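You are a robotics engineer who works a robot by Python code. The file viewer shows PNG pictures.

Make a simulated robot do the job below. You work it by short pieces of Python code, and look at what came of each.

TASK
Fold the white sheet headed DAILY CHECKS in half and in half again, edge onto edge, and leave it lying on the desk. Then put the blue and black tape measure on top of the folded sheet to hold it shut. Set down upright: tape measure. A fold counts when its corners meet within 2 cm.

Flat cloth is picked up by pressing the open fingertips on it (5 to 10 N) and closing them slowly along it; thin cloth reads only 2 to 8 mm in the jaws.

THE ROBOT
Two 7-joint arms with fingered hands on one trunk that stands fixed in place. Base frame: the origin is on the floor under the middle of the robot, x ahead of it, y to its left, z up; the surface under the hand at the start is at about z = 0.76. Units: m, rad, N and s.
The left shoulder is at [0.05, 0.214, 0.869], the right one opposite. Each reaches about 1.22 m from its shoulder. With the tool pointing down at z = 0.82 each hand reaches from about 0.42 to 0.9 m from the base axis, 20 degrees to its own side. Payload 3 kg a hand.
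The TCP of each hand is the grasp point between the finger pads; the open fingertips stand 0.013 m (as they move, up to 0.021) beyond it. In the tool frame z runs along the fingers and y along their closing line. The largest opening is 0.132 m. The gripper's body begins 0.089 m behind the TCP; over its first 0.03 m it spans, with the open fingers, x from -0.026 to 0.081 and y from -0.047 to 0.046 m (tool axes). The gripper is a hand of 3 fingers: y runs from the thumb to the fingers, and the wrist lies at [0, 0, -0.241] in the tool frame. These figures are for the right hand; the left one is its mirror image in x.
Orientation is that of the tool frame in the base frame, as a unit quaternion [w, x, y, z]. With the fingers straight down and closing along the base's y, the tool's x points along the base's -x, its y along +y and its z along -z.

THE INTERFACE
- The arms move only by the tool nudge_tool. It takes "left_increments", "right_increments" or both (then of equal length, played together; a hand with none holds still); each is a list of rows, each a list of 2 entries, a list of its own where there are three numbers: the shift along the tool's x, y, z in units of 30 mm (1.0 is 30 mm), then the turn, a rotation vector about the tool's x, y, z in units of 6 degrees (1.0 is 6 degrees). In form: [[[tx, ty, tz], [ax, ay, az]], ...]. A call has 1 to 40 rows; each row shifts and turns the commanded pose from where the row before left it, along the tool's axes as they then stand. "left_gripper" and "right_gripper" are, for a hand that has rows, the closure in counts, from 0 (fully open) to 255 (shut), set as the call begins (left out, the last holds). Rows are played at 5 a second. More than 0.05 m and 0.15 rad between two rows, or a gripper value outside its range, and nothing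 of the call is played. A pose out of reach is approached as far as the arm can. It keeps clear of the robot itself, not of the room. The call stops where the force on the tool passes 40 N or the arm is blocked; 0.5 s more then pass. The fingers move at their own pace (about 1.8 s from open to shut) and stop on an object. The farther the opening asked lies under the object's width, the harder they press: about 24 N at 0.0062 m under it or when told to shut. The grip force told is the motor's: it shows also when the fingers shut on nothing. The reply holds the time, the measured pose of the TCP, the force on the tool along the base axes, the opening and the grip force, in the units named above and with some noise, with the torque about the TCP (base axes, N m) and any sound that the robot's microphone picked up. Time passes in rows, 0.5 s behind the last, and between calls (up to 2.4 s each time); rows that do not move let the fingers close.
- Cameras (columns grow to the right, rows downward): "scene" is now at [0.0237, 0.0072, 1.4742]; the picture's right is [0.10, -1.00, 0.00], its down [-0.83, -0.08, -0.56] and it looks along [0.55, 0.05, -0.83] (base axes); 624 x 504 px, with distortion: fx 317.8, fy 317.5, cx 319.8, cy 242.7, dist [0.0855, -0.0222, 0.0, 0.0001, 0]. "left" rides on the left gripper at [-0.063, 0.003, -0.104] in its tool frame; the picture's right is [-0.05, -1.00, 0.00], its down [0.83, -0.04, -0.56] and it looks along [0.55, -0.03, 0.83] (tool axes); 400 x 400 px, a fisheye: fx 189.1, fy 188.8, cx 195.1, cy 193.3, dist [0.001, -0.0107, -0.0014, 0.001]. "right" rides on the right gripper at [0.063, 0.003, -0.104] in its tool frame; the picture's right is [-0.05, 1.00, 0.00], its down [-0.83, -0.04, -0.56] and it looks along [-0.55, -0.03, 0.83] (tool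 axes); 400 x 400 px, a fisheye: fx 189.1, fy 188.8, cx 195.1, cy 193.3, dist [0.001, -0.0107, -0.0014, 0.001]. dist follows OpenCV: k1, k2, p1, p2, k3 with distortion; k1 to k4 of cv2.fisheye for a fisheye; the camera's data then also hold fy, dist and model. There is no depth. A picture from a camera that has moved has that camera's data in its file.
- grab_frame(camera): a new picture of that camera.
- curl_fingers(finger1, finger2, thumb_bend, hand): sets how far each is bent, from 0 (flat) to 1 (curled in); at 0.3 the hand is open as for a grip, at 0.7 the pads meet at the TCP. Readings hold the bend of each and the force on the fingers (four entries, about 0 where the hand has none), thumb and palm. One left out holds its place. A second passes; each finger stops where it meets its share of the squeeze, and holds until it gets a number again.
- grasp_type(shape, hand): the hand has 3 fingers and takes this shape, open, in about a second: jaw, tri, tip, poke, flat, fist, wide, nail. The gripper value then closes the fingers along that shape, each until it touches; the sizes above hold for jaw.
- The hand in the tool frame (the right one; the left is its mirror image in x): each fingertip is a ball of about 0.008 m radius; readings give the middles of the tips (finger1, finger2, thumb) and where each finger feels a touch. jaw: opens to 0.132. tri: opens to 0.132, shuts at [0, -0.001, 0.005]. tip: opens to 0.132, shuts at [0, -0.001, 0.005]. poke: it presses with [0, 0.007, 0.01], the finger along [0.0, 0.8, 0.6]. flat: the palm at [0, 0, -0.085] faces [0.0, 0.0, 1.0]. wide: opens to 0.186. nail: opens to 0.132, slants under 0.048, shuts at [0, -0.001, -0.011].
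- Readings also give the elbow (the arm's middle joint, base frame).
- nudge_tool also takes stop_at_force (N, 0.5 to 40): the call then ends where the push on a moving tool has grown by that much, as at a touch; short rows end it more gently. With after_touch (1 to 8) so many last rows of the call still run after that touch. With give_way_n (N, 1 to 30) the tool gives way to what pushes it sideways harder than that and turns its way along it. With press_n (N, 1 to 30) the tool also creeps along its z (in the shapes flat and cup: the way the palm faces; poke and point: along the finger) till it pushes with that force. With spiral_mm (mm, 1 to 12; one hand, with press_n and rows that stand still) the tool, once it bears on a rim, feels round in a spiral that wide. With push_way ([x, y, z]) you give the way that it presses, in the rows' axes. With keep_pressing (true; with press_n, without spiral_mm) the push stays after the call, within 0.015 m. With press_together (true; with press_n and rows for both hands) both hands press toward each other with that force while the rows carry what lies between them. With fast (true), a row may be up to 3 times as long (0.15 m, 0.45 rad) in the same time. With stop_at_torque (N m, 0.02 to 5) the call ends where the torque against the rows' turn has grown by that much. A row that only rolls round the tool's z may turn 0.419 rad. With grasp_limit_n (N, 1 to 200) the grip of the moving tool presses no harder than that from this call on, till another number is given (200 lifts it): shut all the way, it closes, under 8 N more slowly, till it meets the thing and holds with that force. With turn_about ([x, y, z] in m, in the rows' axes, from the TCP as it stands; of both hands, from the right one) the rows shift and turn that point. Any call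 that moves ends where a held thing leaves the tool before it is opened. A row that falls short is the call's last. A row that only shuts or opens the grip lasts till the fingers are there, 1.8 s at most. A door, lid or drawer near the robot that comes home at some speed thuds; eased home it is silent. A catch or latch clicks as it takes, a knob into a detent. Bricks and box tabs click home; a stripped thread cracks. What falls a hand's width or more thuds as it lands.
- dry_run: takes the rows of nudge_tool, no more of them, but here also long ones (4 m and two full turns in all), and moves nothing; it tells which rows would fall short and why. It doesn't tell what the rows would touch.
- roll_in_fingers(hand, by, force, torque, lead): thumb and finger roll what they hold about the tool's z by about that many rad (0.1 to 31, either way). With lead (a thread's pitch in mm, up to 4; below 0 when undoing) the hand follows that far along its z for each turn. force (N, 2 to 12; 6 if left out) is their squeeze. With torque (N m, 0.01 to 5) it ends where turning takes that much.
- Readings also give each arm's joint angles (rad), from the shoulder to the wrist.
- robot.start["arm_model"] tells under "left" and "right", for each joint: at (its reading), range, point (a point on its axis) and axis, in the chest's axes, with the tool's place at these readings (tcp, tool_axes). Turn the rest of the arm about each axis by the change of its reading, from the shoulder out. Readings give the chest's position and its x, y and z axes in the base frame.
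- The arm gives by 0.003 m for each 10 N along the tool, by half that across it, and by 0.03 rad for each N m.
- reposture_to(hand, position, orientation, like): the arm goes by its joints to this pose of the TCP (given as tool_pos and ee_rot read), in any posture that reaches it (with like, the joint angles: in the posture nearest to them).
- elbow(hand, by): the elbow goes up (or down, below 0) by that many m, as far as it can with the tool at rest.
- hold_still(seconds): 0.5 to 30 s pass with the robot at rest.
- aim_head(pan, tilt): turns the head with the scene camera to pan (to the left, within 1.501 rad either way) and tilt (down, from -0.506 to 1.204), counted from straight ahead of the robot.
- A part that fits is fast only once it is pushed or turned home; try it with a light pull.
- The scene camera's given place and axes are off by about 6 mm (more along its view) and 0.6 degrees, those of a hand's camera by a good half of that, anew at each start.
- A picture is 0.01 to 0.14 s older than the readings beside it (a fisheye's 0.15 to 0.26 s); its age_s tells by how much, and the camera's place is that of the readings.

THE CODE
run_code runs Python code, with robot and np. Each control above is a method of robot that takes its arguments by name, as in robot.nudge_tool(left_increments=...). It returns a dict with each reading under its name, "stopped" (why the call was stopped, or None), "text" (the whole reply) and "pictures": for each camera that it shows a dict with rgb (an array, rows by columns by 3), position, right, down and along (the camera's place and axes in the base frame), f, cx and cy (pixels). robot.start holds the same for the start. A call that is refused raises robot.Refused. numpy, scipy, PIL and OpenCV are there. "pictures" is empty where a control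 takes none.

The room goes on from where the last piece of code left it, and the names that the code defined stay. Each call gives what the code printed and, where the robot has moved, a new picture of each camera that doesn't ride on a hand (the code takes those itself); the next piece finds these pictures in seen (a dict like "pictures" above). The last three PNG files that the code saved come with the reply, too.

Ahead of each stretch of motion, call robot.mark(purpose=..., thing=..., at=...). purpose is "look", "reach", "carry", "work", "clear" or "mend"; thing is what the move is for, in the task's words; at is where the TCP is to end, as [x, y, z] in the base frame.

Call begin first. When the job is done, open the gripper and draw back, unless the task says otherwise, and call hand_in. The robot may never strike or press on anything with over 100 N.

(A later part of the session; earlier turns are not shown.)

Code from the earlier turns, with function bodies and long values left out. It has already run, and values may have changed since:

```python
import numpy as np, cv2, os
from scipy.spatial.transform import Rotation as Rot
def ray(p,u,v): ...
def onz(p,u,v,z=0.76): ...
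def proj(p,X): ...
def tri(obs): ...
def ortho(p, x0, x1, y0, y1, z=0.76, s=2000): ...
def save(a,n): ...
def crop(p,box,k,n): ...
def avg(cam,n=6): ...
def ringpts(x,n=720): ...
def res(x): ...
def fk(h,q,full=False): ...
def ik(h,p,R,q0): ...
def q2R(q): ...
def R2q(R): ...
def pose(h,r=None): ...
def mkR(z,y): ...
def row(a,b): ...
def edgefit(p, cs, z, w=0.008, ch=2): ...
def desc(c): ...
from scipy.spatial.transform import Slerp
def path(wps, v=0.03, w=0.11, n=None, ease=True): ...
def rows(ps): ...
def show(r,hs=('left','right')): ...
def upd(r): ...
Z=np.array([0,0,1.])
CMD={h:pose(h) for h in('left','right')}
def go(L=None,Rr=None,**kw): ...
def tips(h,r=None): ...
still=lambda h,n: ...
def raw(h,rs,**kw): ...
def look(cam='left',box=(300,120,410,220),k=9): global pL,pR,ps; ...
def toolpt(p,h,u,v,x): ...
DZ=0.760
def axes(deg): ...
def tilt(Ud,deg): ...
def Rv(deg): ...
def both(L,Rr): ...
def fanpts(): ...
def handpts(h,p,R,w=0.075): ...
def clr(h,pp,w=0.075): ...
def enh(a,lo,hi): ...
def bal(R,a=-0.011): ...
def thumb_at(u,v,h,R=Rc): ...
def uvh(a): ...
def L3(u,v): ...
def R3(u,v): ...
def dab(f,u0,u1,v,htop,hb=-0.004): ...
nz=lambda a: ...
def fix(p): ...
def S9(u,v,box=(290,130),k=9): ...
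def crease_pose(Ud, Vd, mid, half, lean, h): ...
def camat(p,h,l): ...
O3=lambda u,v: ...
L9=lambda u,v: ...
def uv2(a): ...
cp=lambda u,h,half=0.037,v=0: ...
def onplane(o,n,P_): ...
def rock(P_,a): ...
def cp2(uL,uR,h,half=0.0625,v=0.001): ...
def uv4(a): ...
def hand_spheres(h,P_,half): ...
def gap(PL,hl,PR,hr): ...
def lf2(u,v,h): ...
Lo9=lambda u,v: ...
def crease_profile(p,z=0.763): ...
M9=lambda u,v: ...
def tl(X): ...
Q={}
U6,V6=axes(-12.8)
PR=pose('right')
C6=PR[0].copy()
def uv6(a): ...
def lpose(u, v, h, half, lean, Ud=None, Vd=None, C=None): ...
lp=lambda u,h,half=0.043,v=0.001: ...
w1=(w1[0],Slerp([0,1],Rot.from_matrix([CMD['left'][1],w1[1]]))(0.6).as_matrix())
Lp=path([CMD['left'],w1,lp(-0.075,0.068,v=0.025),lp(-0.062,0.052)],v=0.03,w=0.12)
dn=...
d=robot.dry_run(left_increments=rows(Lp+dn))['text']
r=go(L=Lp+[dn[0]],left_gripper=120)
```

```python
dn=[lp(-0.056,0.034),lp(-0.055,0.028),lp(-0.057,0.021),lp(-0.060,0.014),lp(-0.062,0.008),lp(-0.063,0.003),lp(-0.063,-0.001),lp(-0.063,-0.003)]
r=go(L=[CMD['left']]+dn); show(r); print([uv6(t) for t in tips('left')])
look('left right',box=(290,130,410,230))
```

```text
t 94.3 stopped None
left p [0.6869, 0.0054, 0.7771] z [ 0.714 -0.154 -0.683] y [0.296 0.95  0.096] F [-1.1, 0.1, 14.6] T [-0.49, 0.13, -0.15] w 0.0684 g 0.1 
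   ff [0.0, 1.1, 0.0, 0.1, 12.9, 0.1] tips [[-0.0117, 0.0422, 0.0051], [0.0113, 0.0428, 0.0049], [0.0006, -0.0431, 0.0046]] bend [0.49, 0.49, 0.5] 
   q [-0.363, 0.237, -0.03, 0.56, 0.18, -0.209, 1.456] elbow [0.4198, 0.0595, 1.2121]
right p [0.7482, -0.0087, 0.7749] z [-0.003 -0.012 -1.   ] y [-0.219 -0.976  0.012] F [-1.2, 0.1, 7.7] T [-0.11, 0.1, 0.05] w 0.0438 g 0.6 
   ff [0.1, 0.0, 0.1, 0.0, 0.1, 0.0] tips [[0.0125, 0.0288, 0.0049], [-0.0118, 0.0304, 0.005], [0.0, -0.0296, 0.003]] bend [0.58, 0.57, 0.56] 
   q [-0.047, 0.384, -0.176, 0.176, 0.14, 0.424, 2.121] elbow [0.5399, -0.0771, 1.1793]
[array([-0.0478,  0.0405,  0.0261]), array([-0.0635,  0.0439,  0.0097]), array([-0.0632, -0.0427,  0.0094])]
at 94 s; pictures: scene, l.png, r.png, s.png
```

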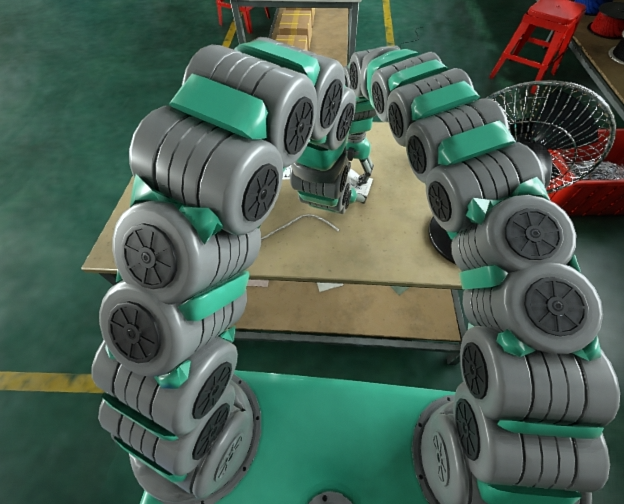

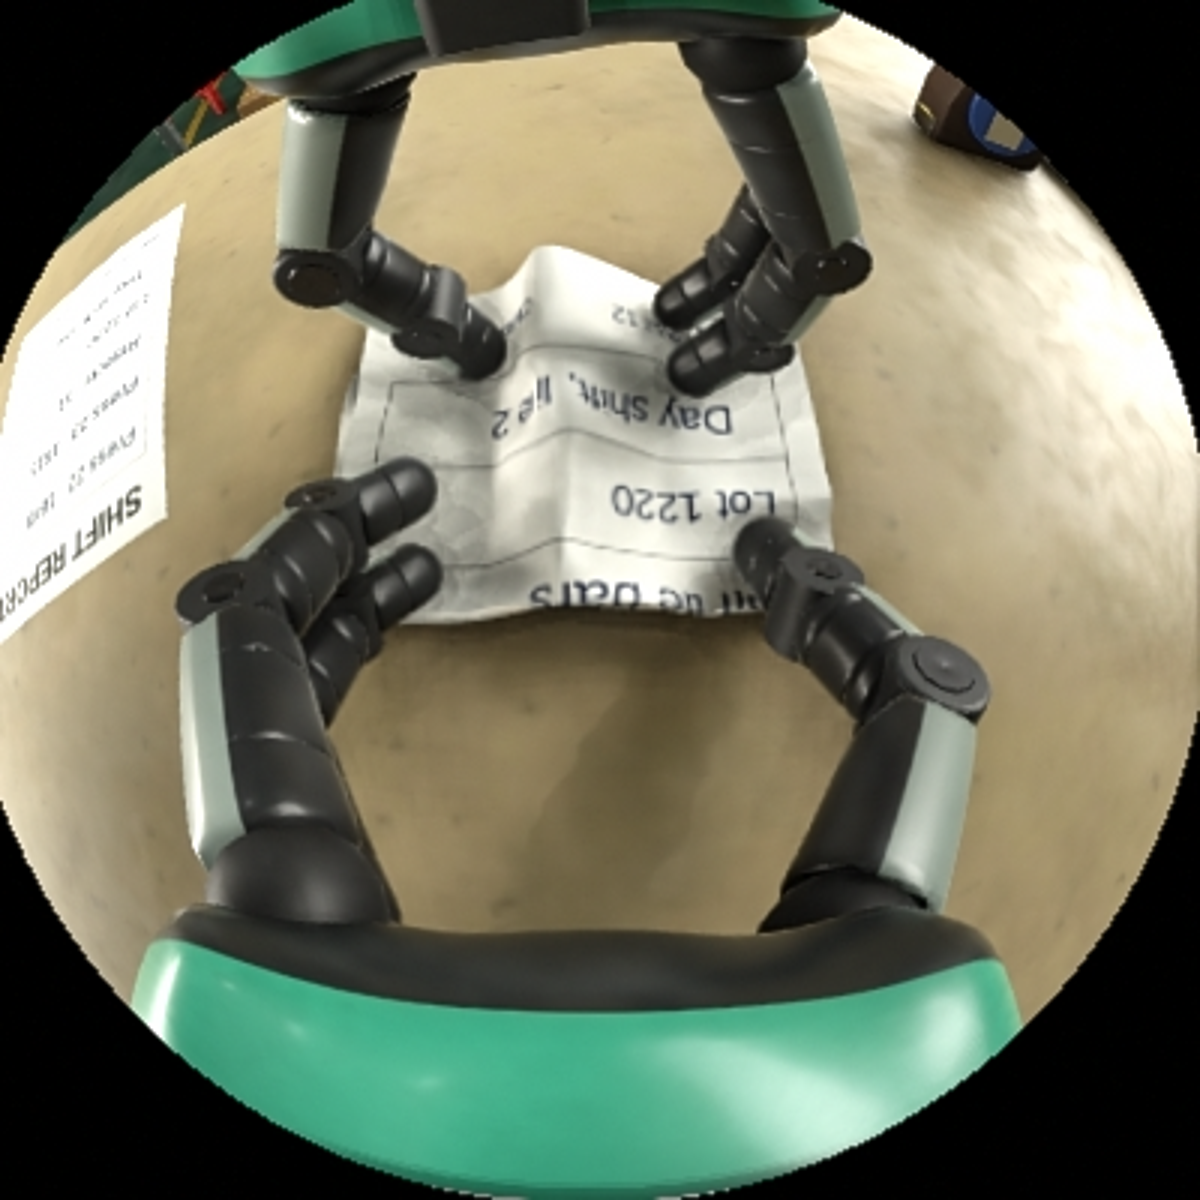

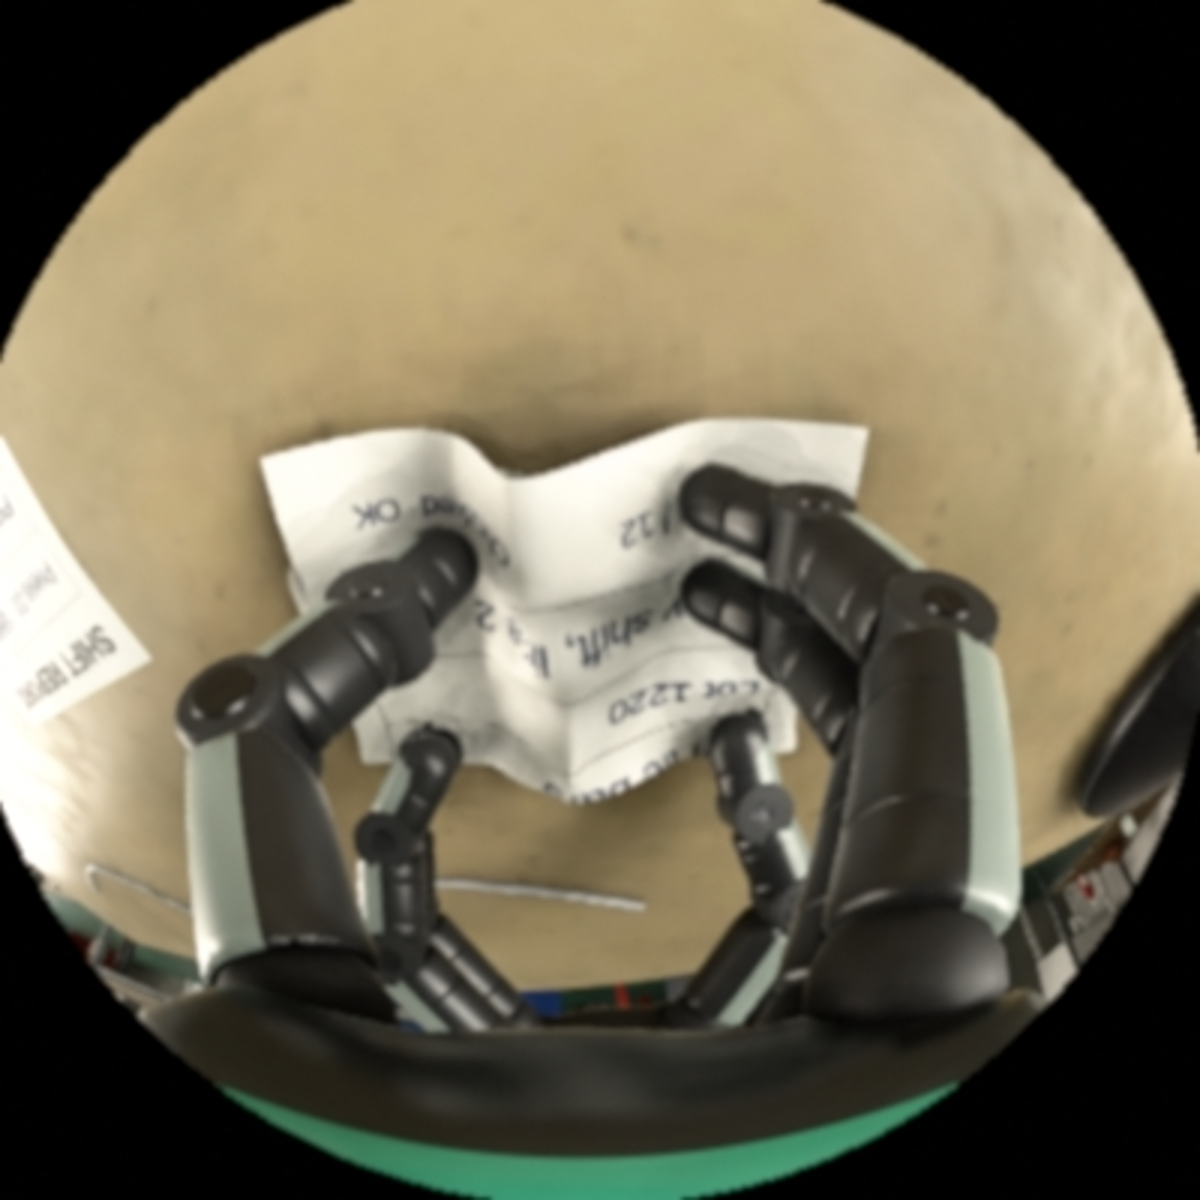

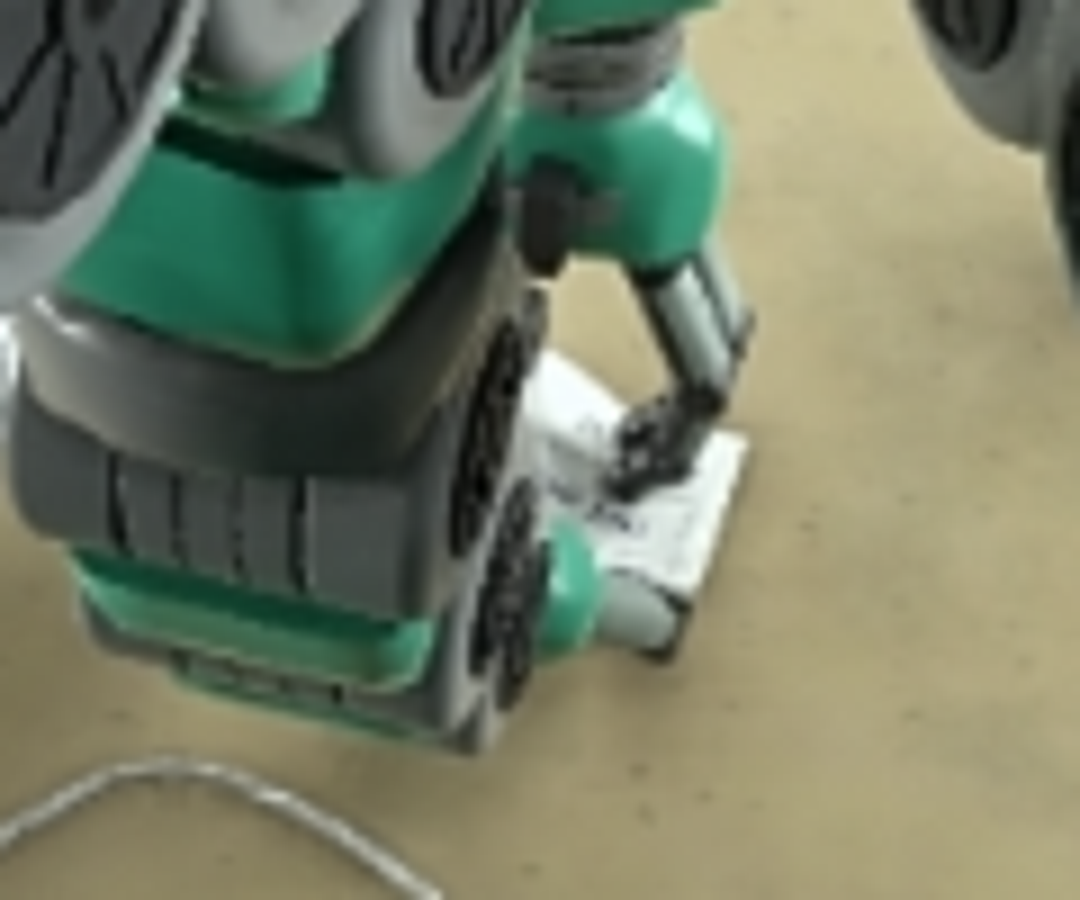

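```python
def lpr(u,h,half,roll=-0.022,v=0.001):
    p,R=lp(u,h,half,v); c=C6+U6*u+V6*v+Z*(h+0.008); D=Rot.from_rotvec(U6*roll).as_matrix(); return (c+D@(p-c),D@R)
robot.mark(purpose='work',thing='white sheet headed DAILY CHECKS',at=[float(x) for x in CMD['right'][0]])
r=go(L=[CMD['left'],lpr(-0.063,-0.002,0.043)]); show(r,['left'])
pr,Rr_=CMD['right']
r=go(L=[CMD['left'],lpr(-0.063,-0.002,0.035),lpr(-0.063,-0.002,0.031),lpr(-0.063,-0.002,0.031)],Rr=[CMD['right'],(pr-Z*0.0005,Rr_)],left_gripper=162,right_gripper=188,grasp_limit_n=7.5); show(r)
look('left right',box=(290,130,410,230))
```

```text
t 95.0 stopped None
left p [0.6871, 0.0058, 0.7771] z [ 0.712 -0.169 -0.682] y [0.305 0.949 0.082] F [0.6, 0.6, 13.1] T [0.29, -0.1, -0.04] w 0.0698 g 0.0 
   ff [0.1, 9.1, 0.1, 0.1, 3.4, 0.1] tips [[-0.0117, 0.0422, 0.0051], [0.0113, 0.0428, 0.0049], [-0.0001, -0.0444, 0.0038]] bend [0.49, 0.49, 0.49] 
   q [-0.358, 0.237, -0.017, 0.562, 0.154, -0.213, 1.452] elbow [0.4205, 0.067, 1.2081]
t 96.1 stopped None
left p [0.6873, 0.0049, 0.7771] z [ 0.712 -0.158 -0.685] y [0.325 0.938 0.122] F [1.4, 0.7, 8.8] T [0.15, -0.03, 0.0] w 0.047 g 6.8 
   ff [0.0, 6.5, 0.0, 0.0, 3.1, 0.0] tips [[-0.0127, 0.0291, 0.0043], [0.0128, 0.0338, 0.0052], [-0.0003, -0.0301, 0.0035]] bend [0.57, 0.55, 0.56] 
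   q [-0.358, 0.239, -0.038, 0.56, 0.168, -0.208, 1.442] elbow [0.4188, 0.0568, 1.213]
right p [0.7493, -0.0088, 0.7724] z [-0.003 -0.012 -1.   ] y [-0.217 -0.976  0.012] F [-2.3, -0.8, 9.1] T [-0.09, 0.03, 0.01] w 0.03 g 2.0 
   ff [0.1, 0.0, 0.1, 0.0, 0.0, 0.0] tips [[0.0119, 0.0202, 0.0043], [-0.012, 0.0212, 0.0039], [-0.0004, -0.0197, 0.0018]] bend [0.63, 0.62, 0.62] 
   q [-0.047, 0.386, -0.176, 0.175, 0.14, 0.424, 2.121] elbow [0.5417, -0.0767, 1.1762]
at 96 s; pictures: scene, l.png, r.png, s.png
```

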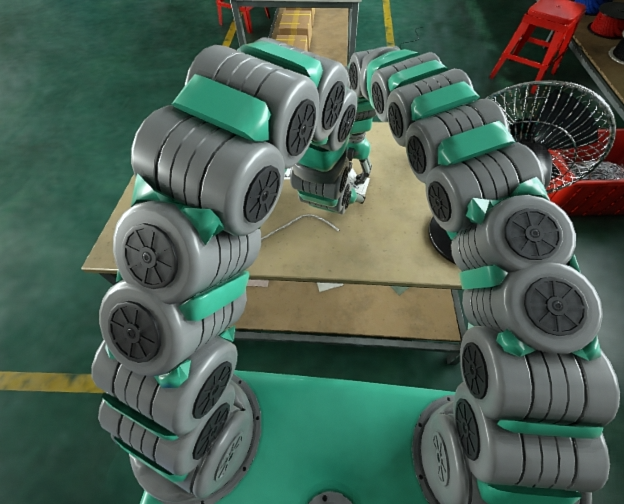

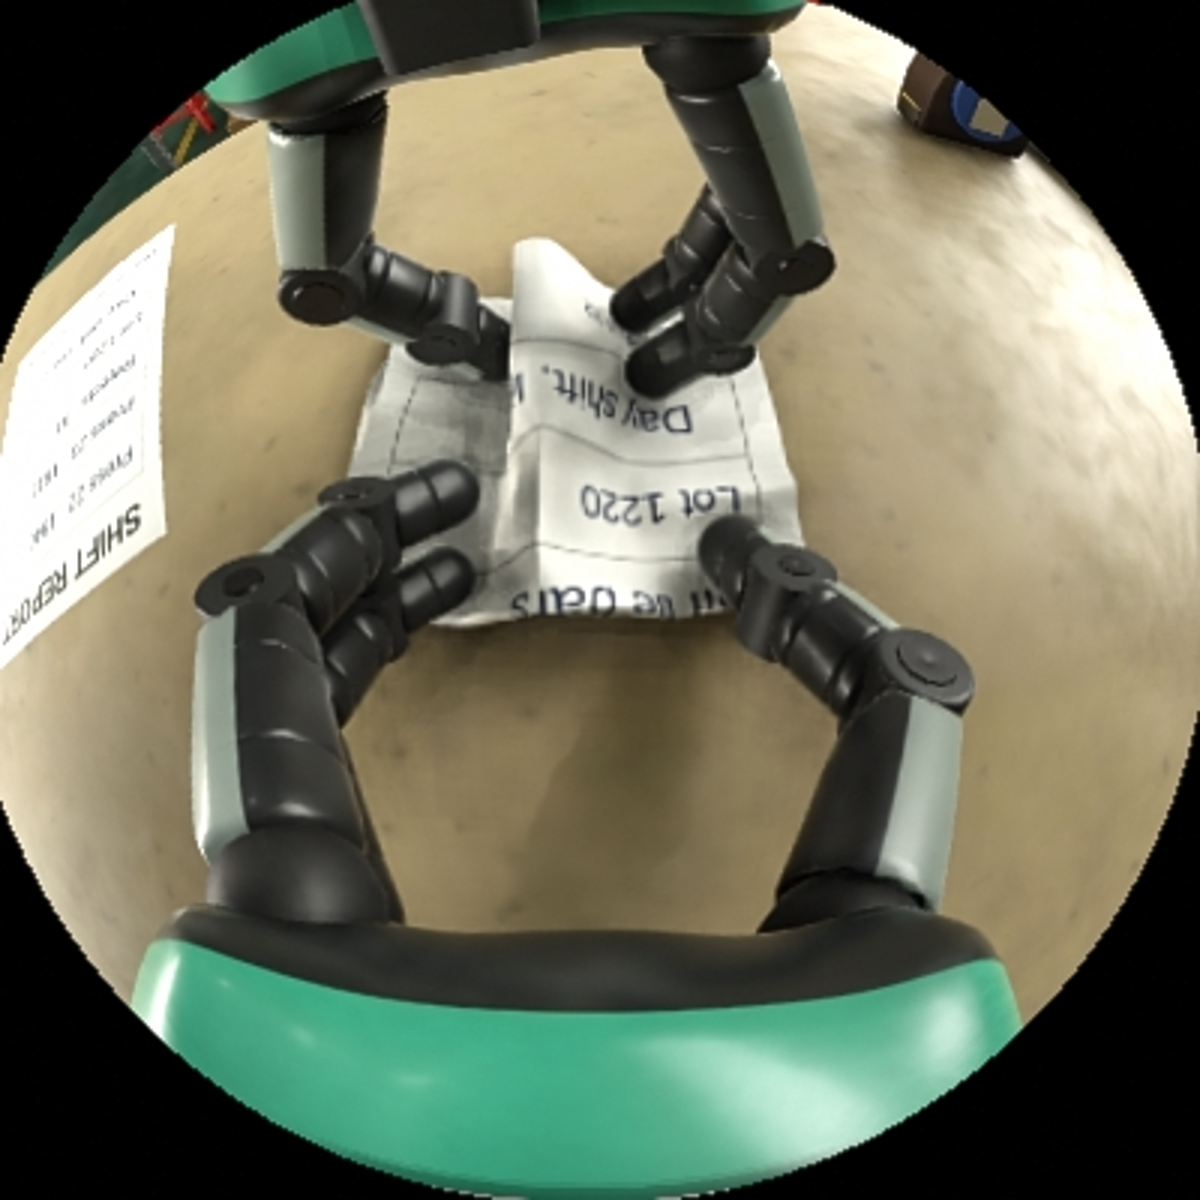

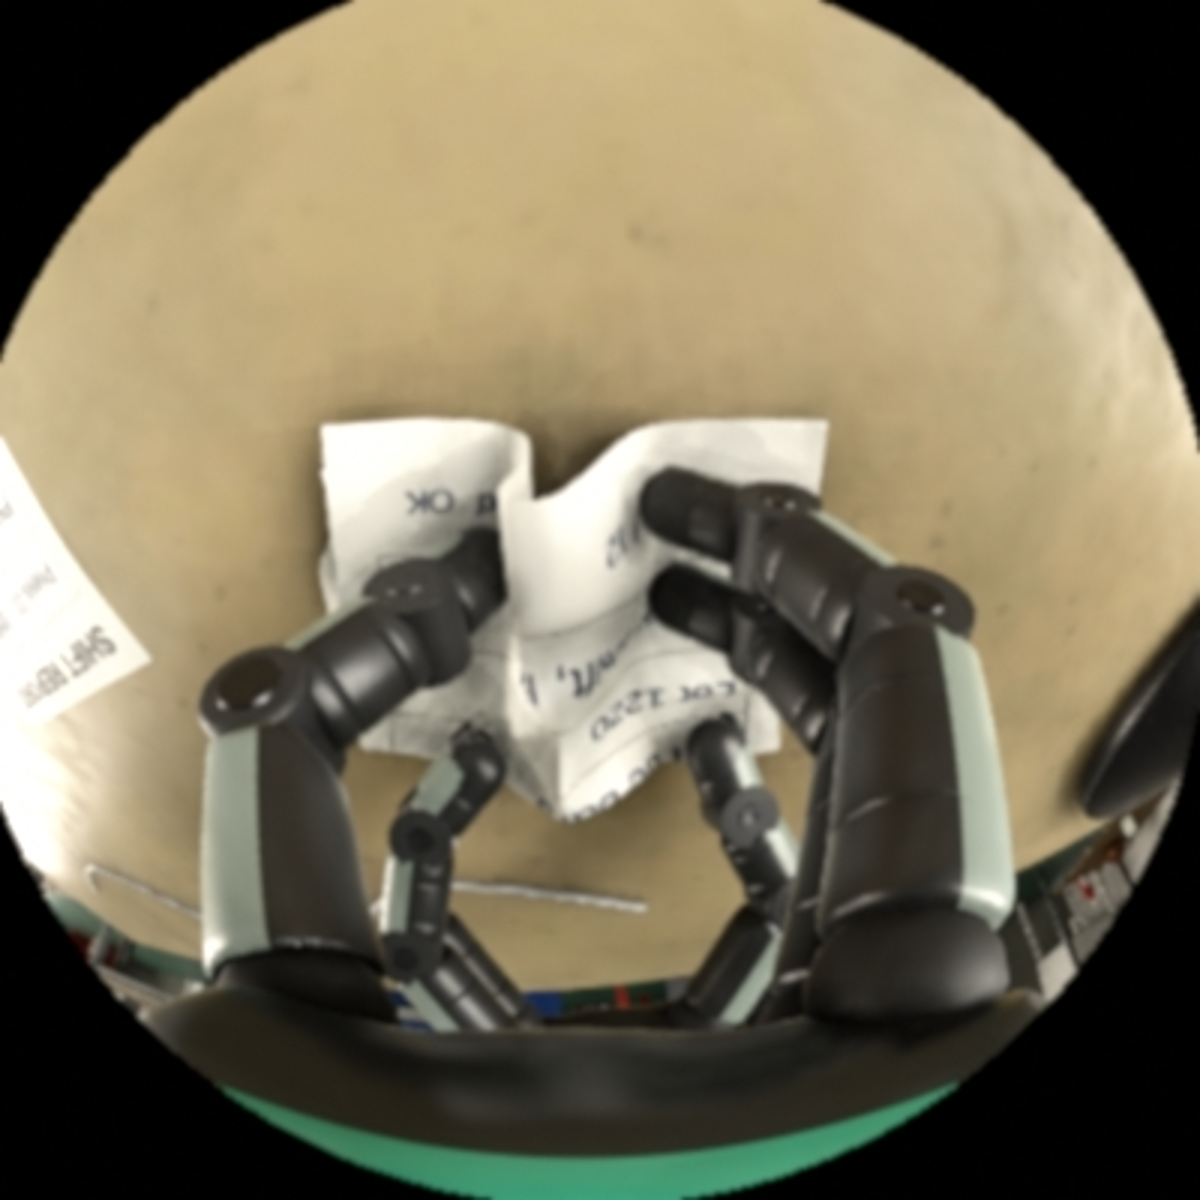

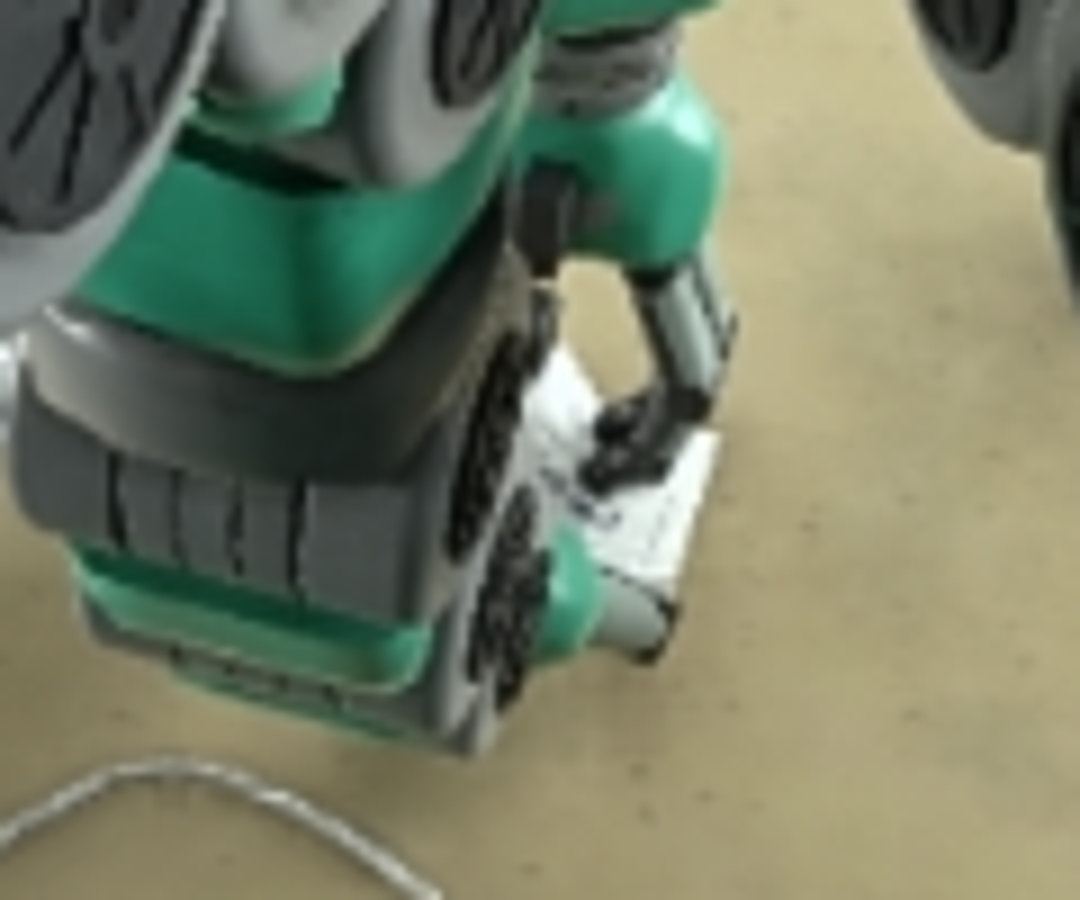

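```python
print('corners',tl(onz(*R3(322,425),0.763)),tl(onz(*R3(828,421),0.763)),tl(onz(*R3(362,748),0.764)),tl(onz(*R3(779,748),0.764)))
pr,Rr_=CMD['right']
Lq=[CMD['left'],lpr(-0.063,-0.002,0.026,-0.016),lpr(-0.063,-0.002,0.021,-0.016),lpr(-0.063,-0.002,0.019,-0.016),lpr(-0.063,-0.002,0.019,-0.016)]
print([gap(q,0.02,pose('right'),0.01) for q in Lq])
r=go(L=Lq,Rr=[CMD['right'],(pr-Z*0.0003,Rr_)],left_gripper=212,right_gripper=255,grasp_limit_n=7.5); show(r)
look('left right',box=(290,130,410,230))
```

```text
corners [ 0.0324 -0.0563  0.0087] [0.0265 0.0553 0.0101] [-0.0738 -0.0776  0.0075] [-0.0816  0.0592  0.0092]
[0.028, 0.029, 0.029, 0.029, 0.029]
t 97.4 stopped None
left p [0.6873, 0.0051, 0.7765] z [ 0.719 -0.137 -0.682] y [0.385 0.895 0.226] F [3.1, 0.0, 8.9] T [0.16, -0.12, -0.01] w 0.0267 g 7.6 
   ff [0.0, 7.5, 0.0, 0.1, 0.1, 0.0] tips [[-0.0119, 0.0176, 0.004], [0.0115, 0.0186, 0.004], [-0.0008, -0.015, 0.0006]] bend [0.65, 0.64, 0.63] 
   q [-0.354, 0.239, -0.099, 0.559, 0.19, -0.204, 1.412] elbow [0.4092, 0.0381, 1.2088]
right p [0.749, -0.0098, 0.773] z [-0.005 -0.011 -1.   ] y [-0.217 -0.976  0.012] F [-1.6, -1.4, 6.6] T [-0.05, 0.14, 0.05] w 0.0177 g 7.5 
   ff [0.0, 0.0, 0.1, 0.0, 0.0, 0.0] tips [[0.0119, 0.0122, 0.0029], [-0.0117, 0.0139, 0.0035], [-0.0002, -0.0115, 0.0004]] bend [0.68, 0.67, 0.66] 
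   q [-0.047, 0.386, -0.176, 0.175, 0.14, 0.424, 2.119] elbow [0.542, -0.0789, 1.1777]
at 97 s; pictures: scene, l.png, r.png, s.png
```

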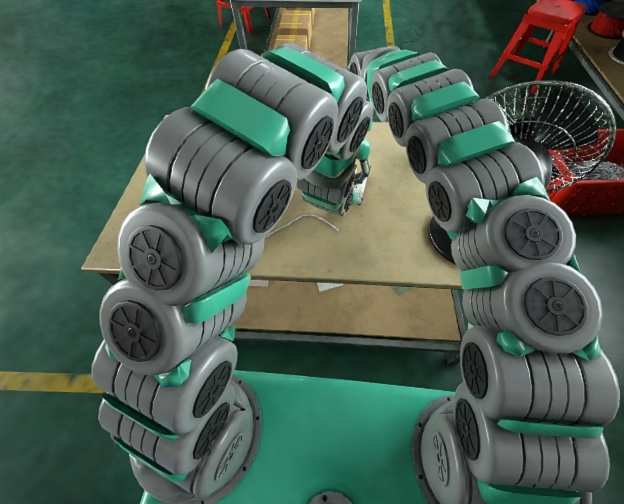

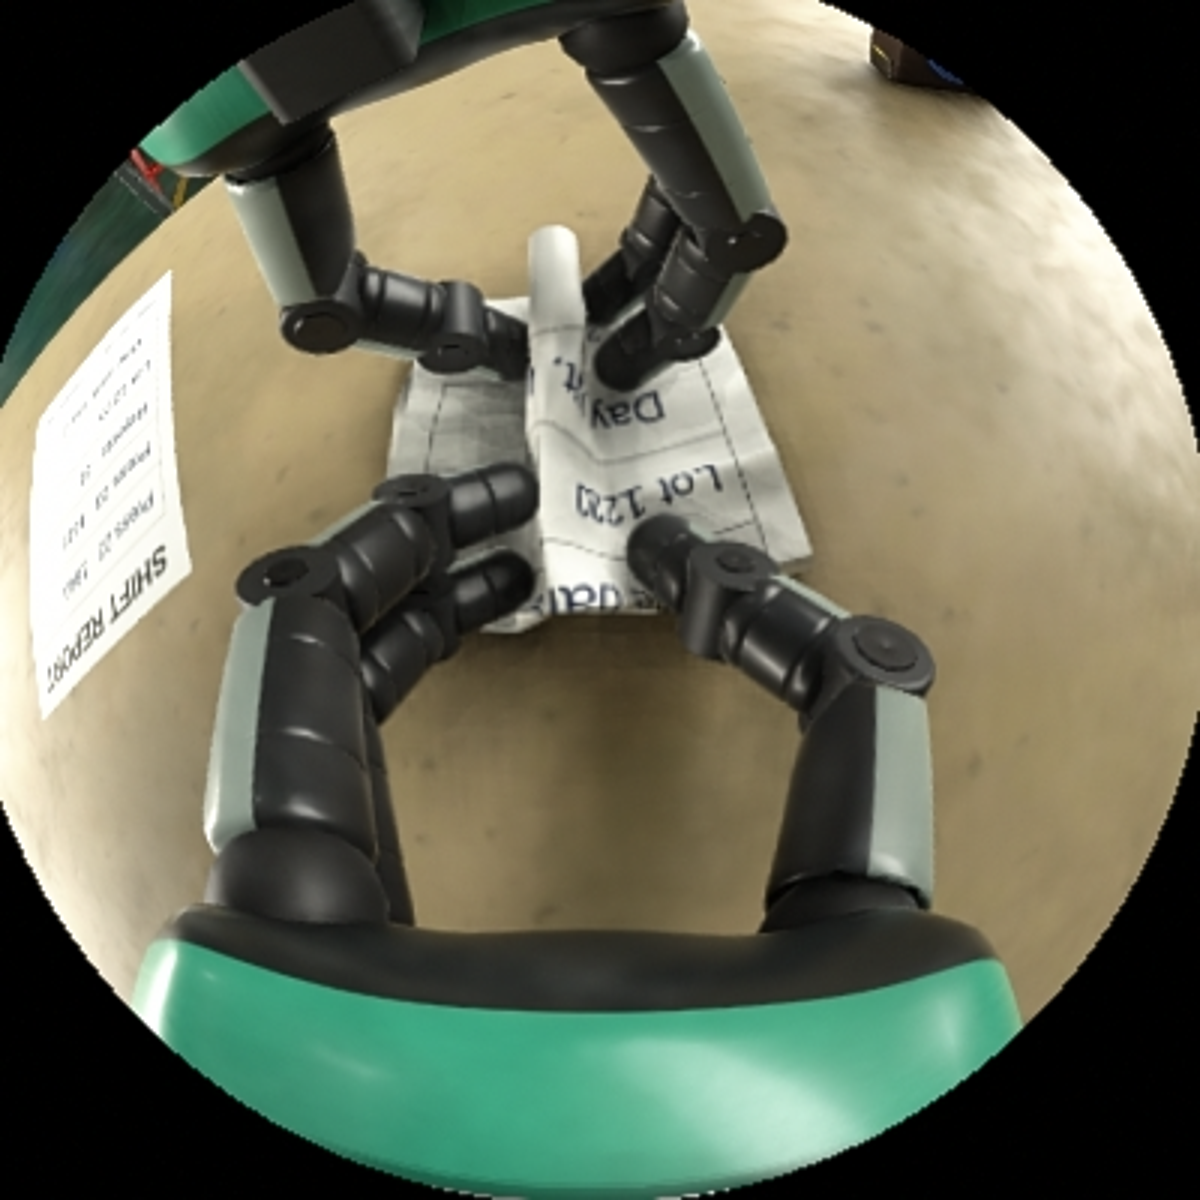

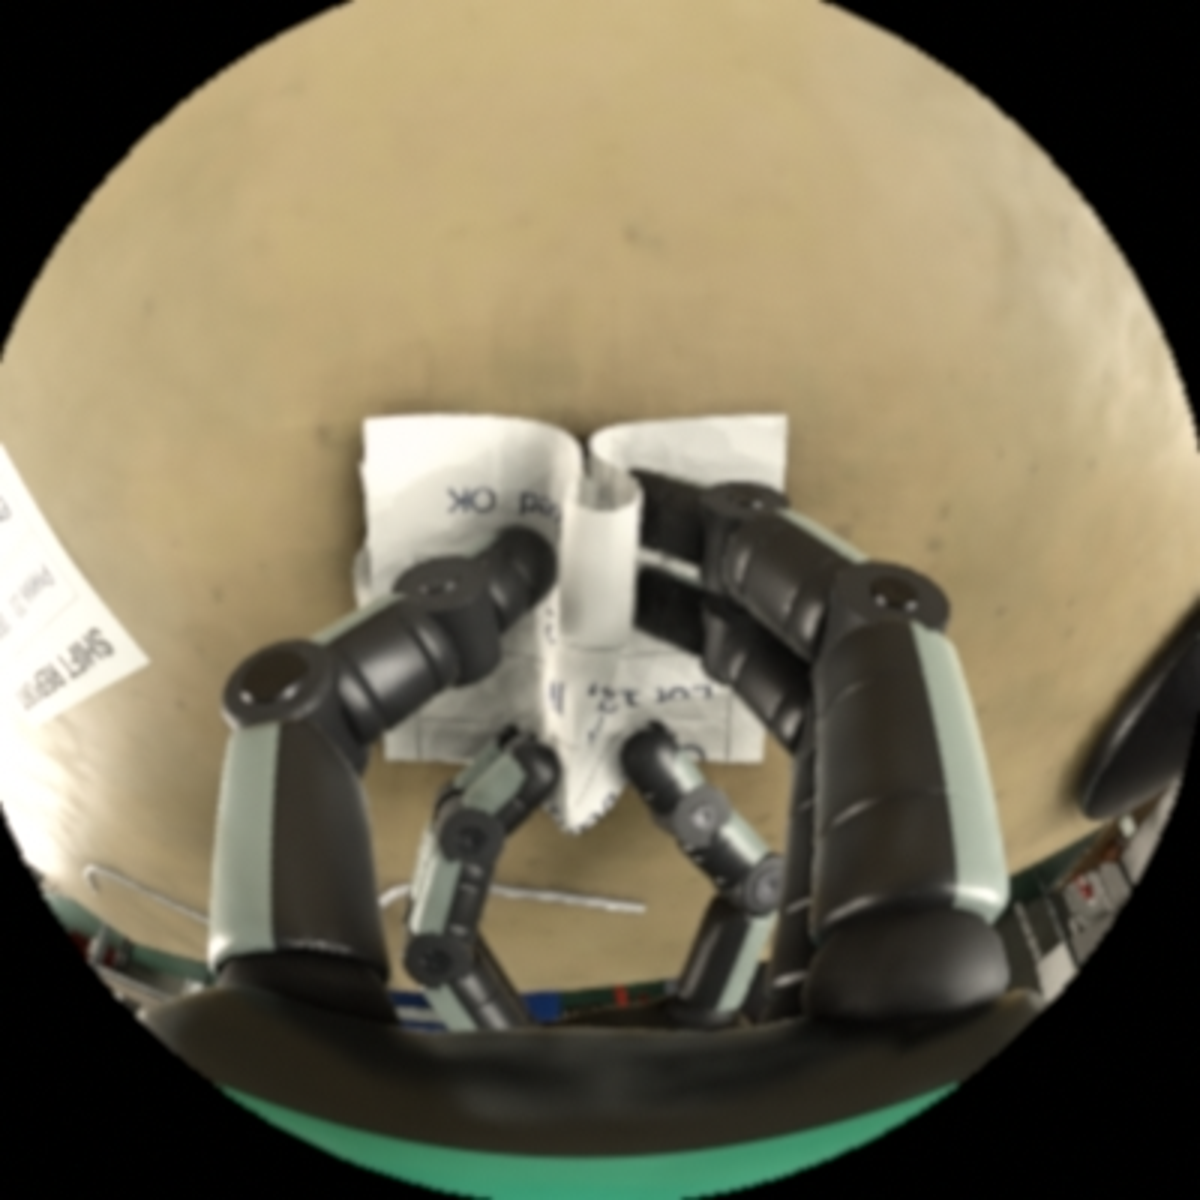

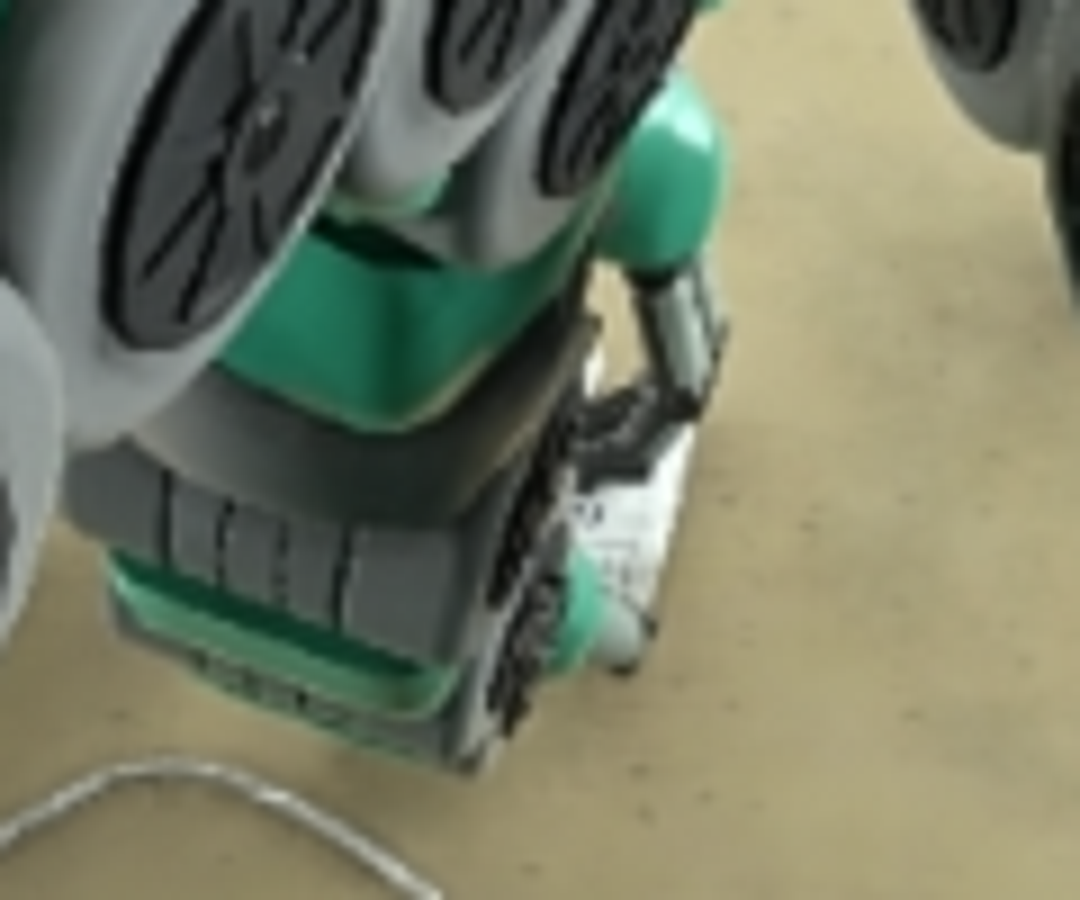

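```python
print('corners',tl(onz(*R3(363,419),0.763)),tl(onz(*R3(787,416),0.763)),tl(onz(*R3(386,759),0.764)),tl(onz(*R3(763,762),0.764)))
pl_,Rl_=CMD['left']; pr,Rr_=CMD['right']
Rb=lp(-0.063,0,0.043)[1]
Lq=[CMD['left'],(pl_+Z*0.004,Rl_),(pl_+Z*0.009-U6*0.004,Rl_)]+path([(pl_+Z*0.016-U6*0.014,Rl_),(pl_+Z*0.045-U6*0.05+V6*0.02,Rb)],n=5,ease=False)
Rq=[CMD['right']]*4+[(pr+Z*d,Rr_) for d in np.cumsum([.002,.003,.005,.008,.012,.014,.012,.009,.005])]
print(robot.dry_run(**both(Lq,Rq))['text'])
robot.mark(purpose='work',thing='white sheet headed DAILY CHECKS',at=[float(x) for x in Rq[-1][0]])
r=go(L=Lq,Rr=Rq); show(r); look('left right',box=(290,130,410,230))
```

```text
corners [ 0.0324 -0.0458  0.0093] [0.0277 0.0451 0.0105] [-0.079  -0.0702  0.0083] [-0.0877  0.0549  0.0099]
every row is in reach
left fingertips at the last pose, as now bent (base frame): [[0.659, 0.047, 0.826], [0.644, 0.056, 0.809], [0.639, 0.02, 0.816]]
right fingertips at the last pose, as now bent (base frame): [[0.758, -0.024, 0.837], [0.735, -0.021, 0.837], [0.752, 0.001, 0.839]]
t 98.9 stopped stopped in row 6 (left hand): the held thing left the tool; the commanded pose is now the measured one
left p [0.6689, 0.0114, 0.793] z [ 0.713 -0.141 -0.687] y [0.374 0.905 0.202] F [-0.1, 0.3, 0.6] T [0.02, -0.02, 0.04] w 0.0224 g 0.1 
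   ff [0.0, 0.0, 0.0, 0.0, 0.1, 0.0] tips [[-0.0121, 0.0185, 0.005], [0.0118, 0.0189, 0.0053], [0.0003, -0.0196, 0.0049]] bend [0.64, 0.63, 0.63] 
   q [-0.361, 0.216, -0.089, 0.579, 0.171, -0.204, 1.442] elbow [0.3939, 0.0451, 1.2267]
right p [0.7493, -0.0081, 0.7736] z [-0.005 -0.007 -1.   ] y [-0.223 -0.975  0.008] F [0.3, -0.1, 1.6] T [-0.02, 0.02, -0.03] w 0.0088 g 7.4 
   ff [0.0, 0.1, 0.0, 0.0, 0.1, 0.0] tips [[0.0123, 0.0094, 0.0037], [-0.0125, 0.0089, 0.0041], [0.0, -0.0083, 0.0026]] bend [0.7, 0.7, 0.68] 
   q [-0.049, 0.384, -0.175, 0.176, 0.141, 0.424, 2.121] elbow [0.5412, -0.0789, 1.1784]
at 99 s; pictures: scene, l.png, r.png, s.png
```

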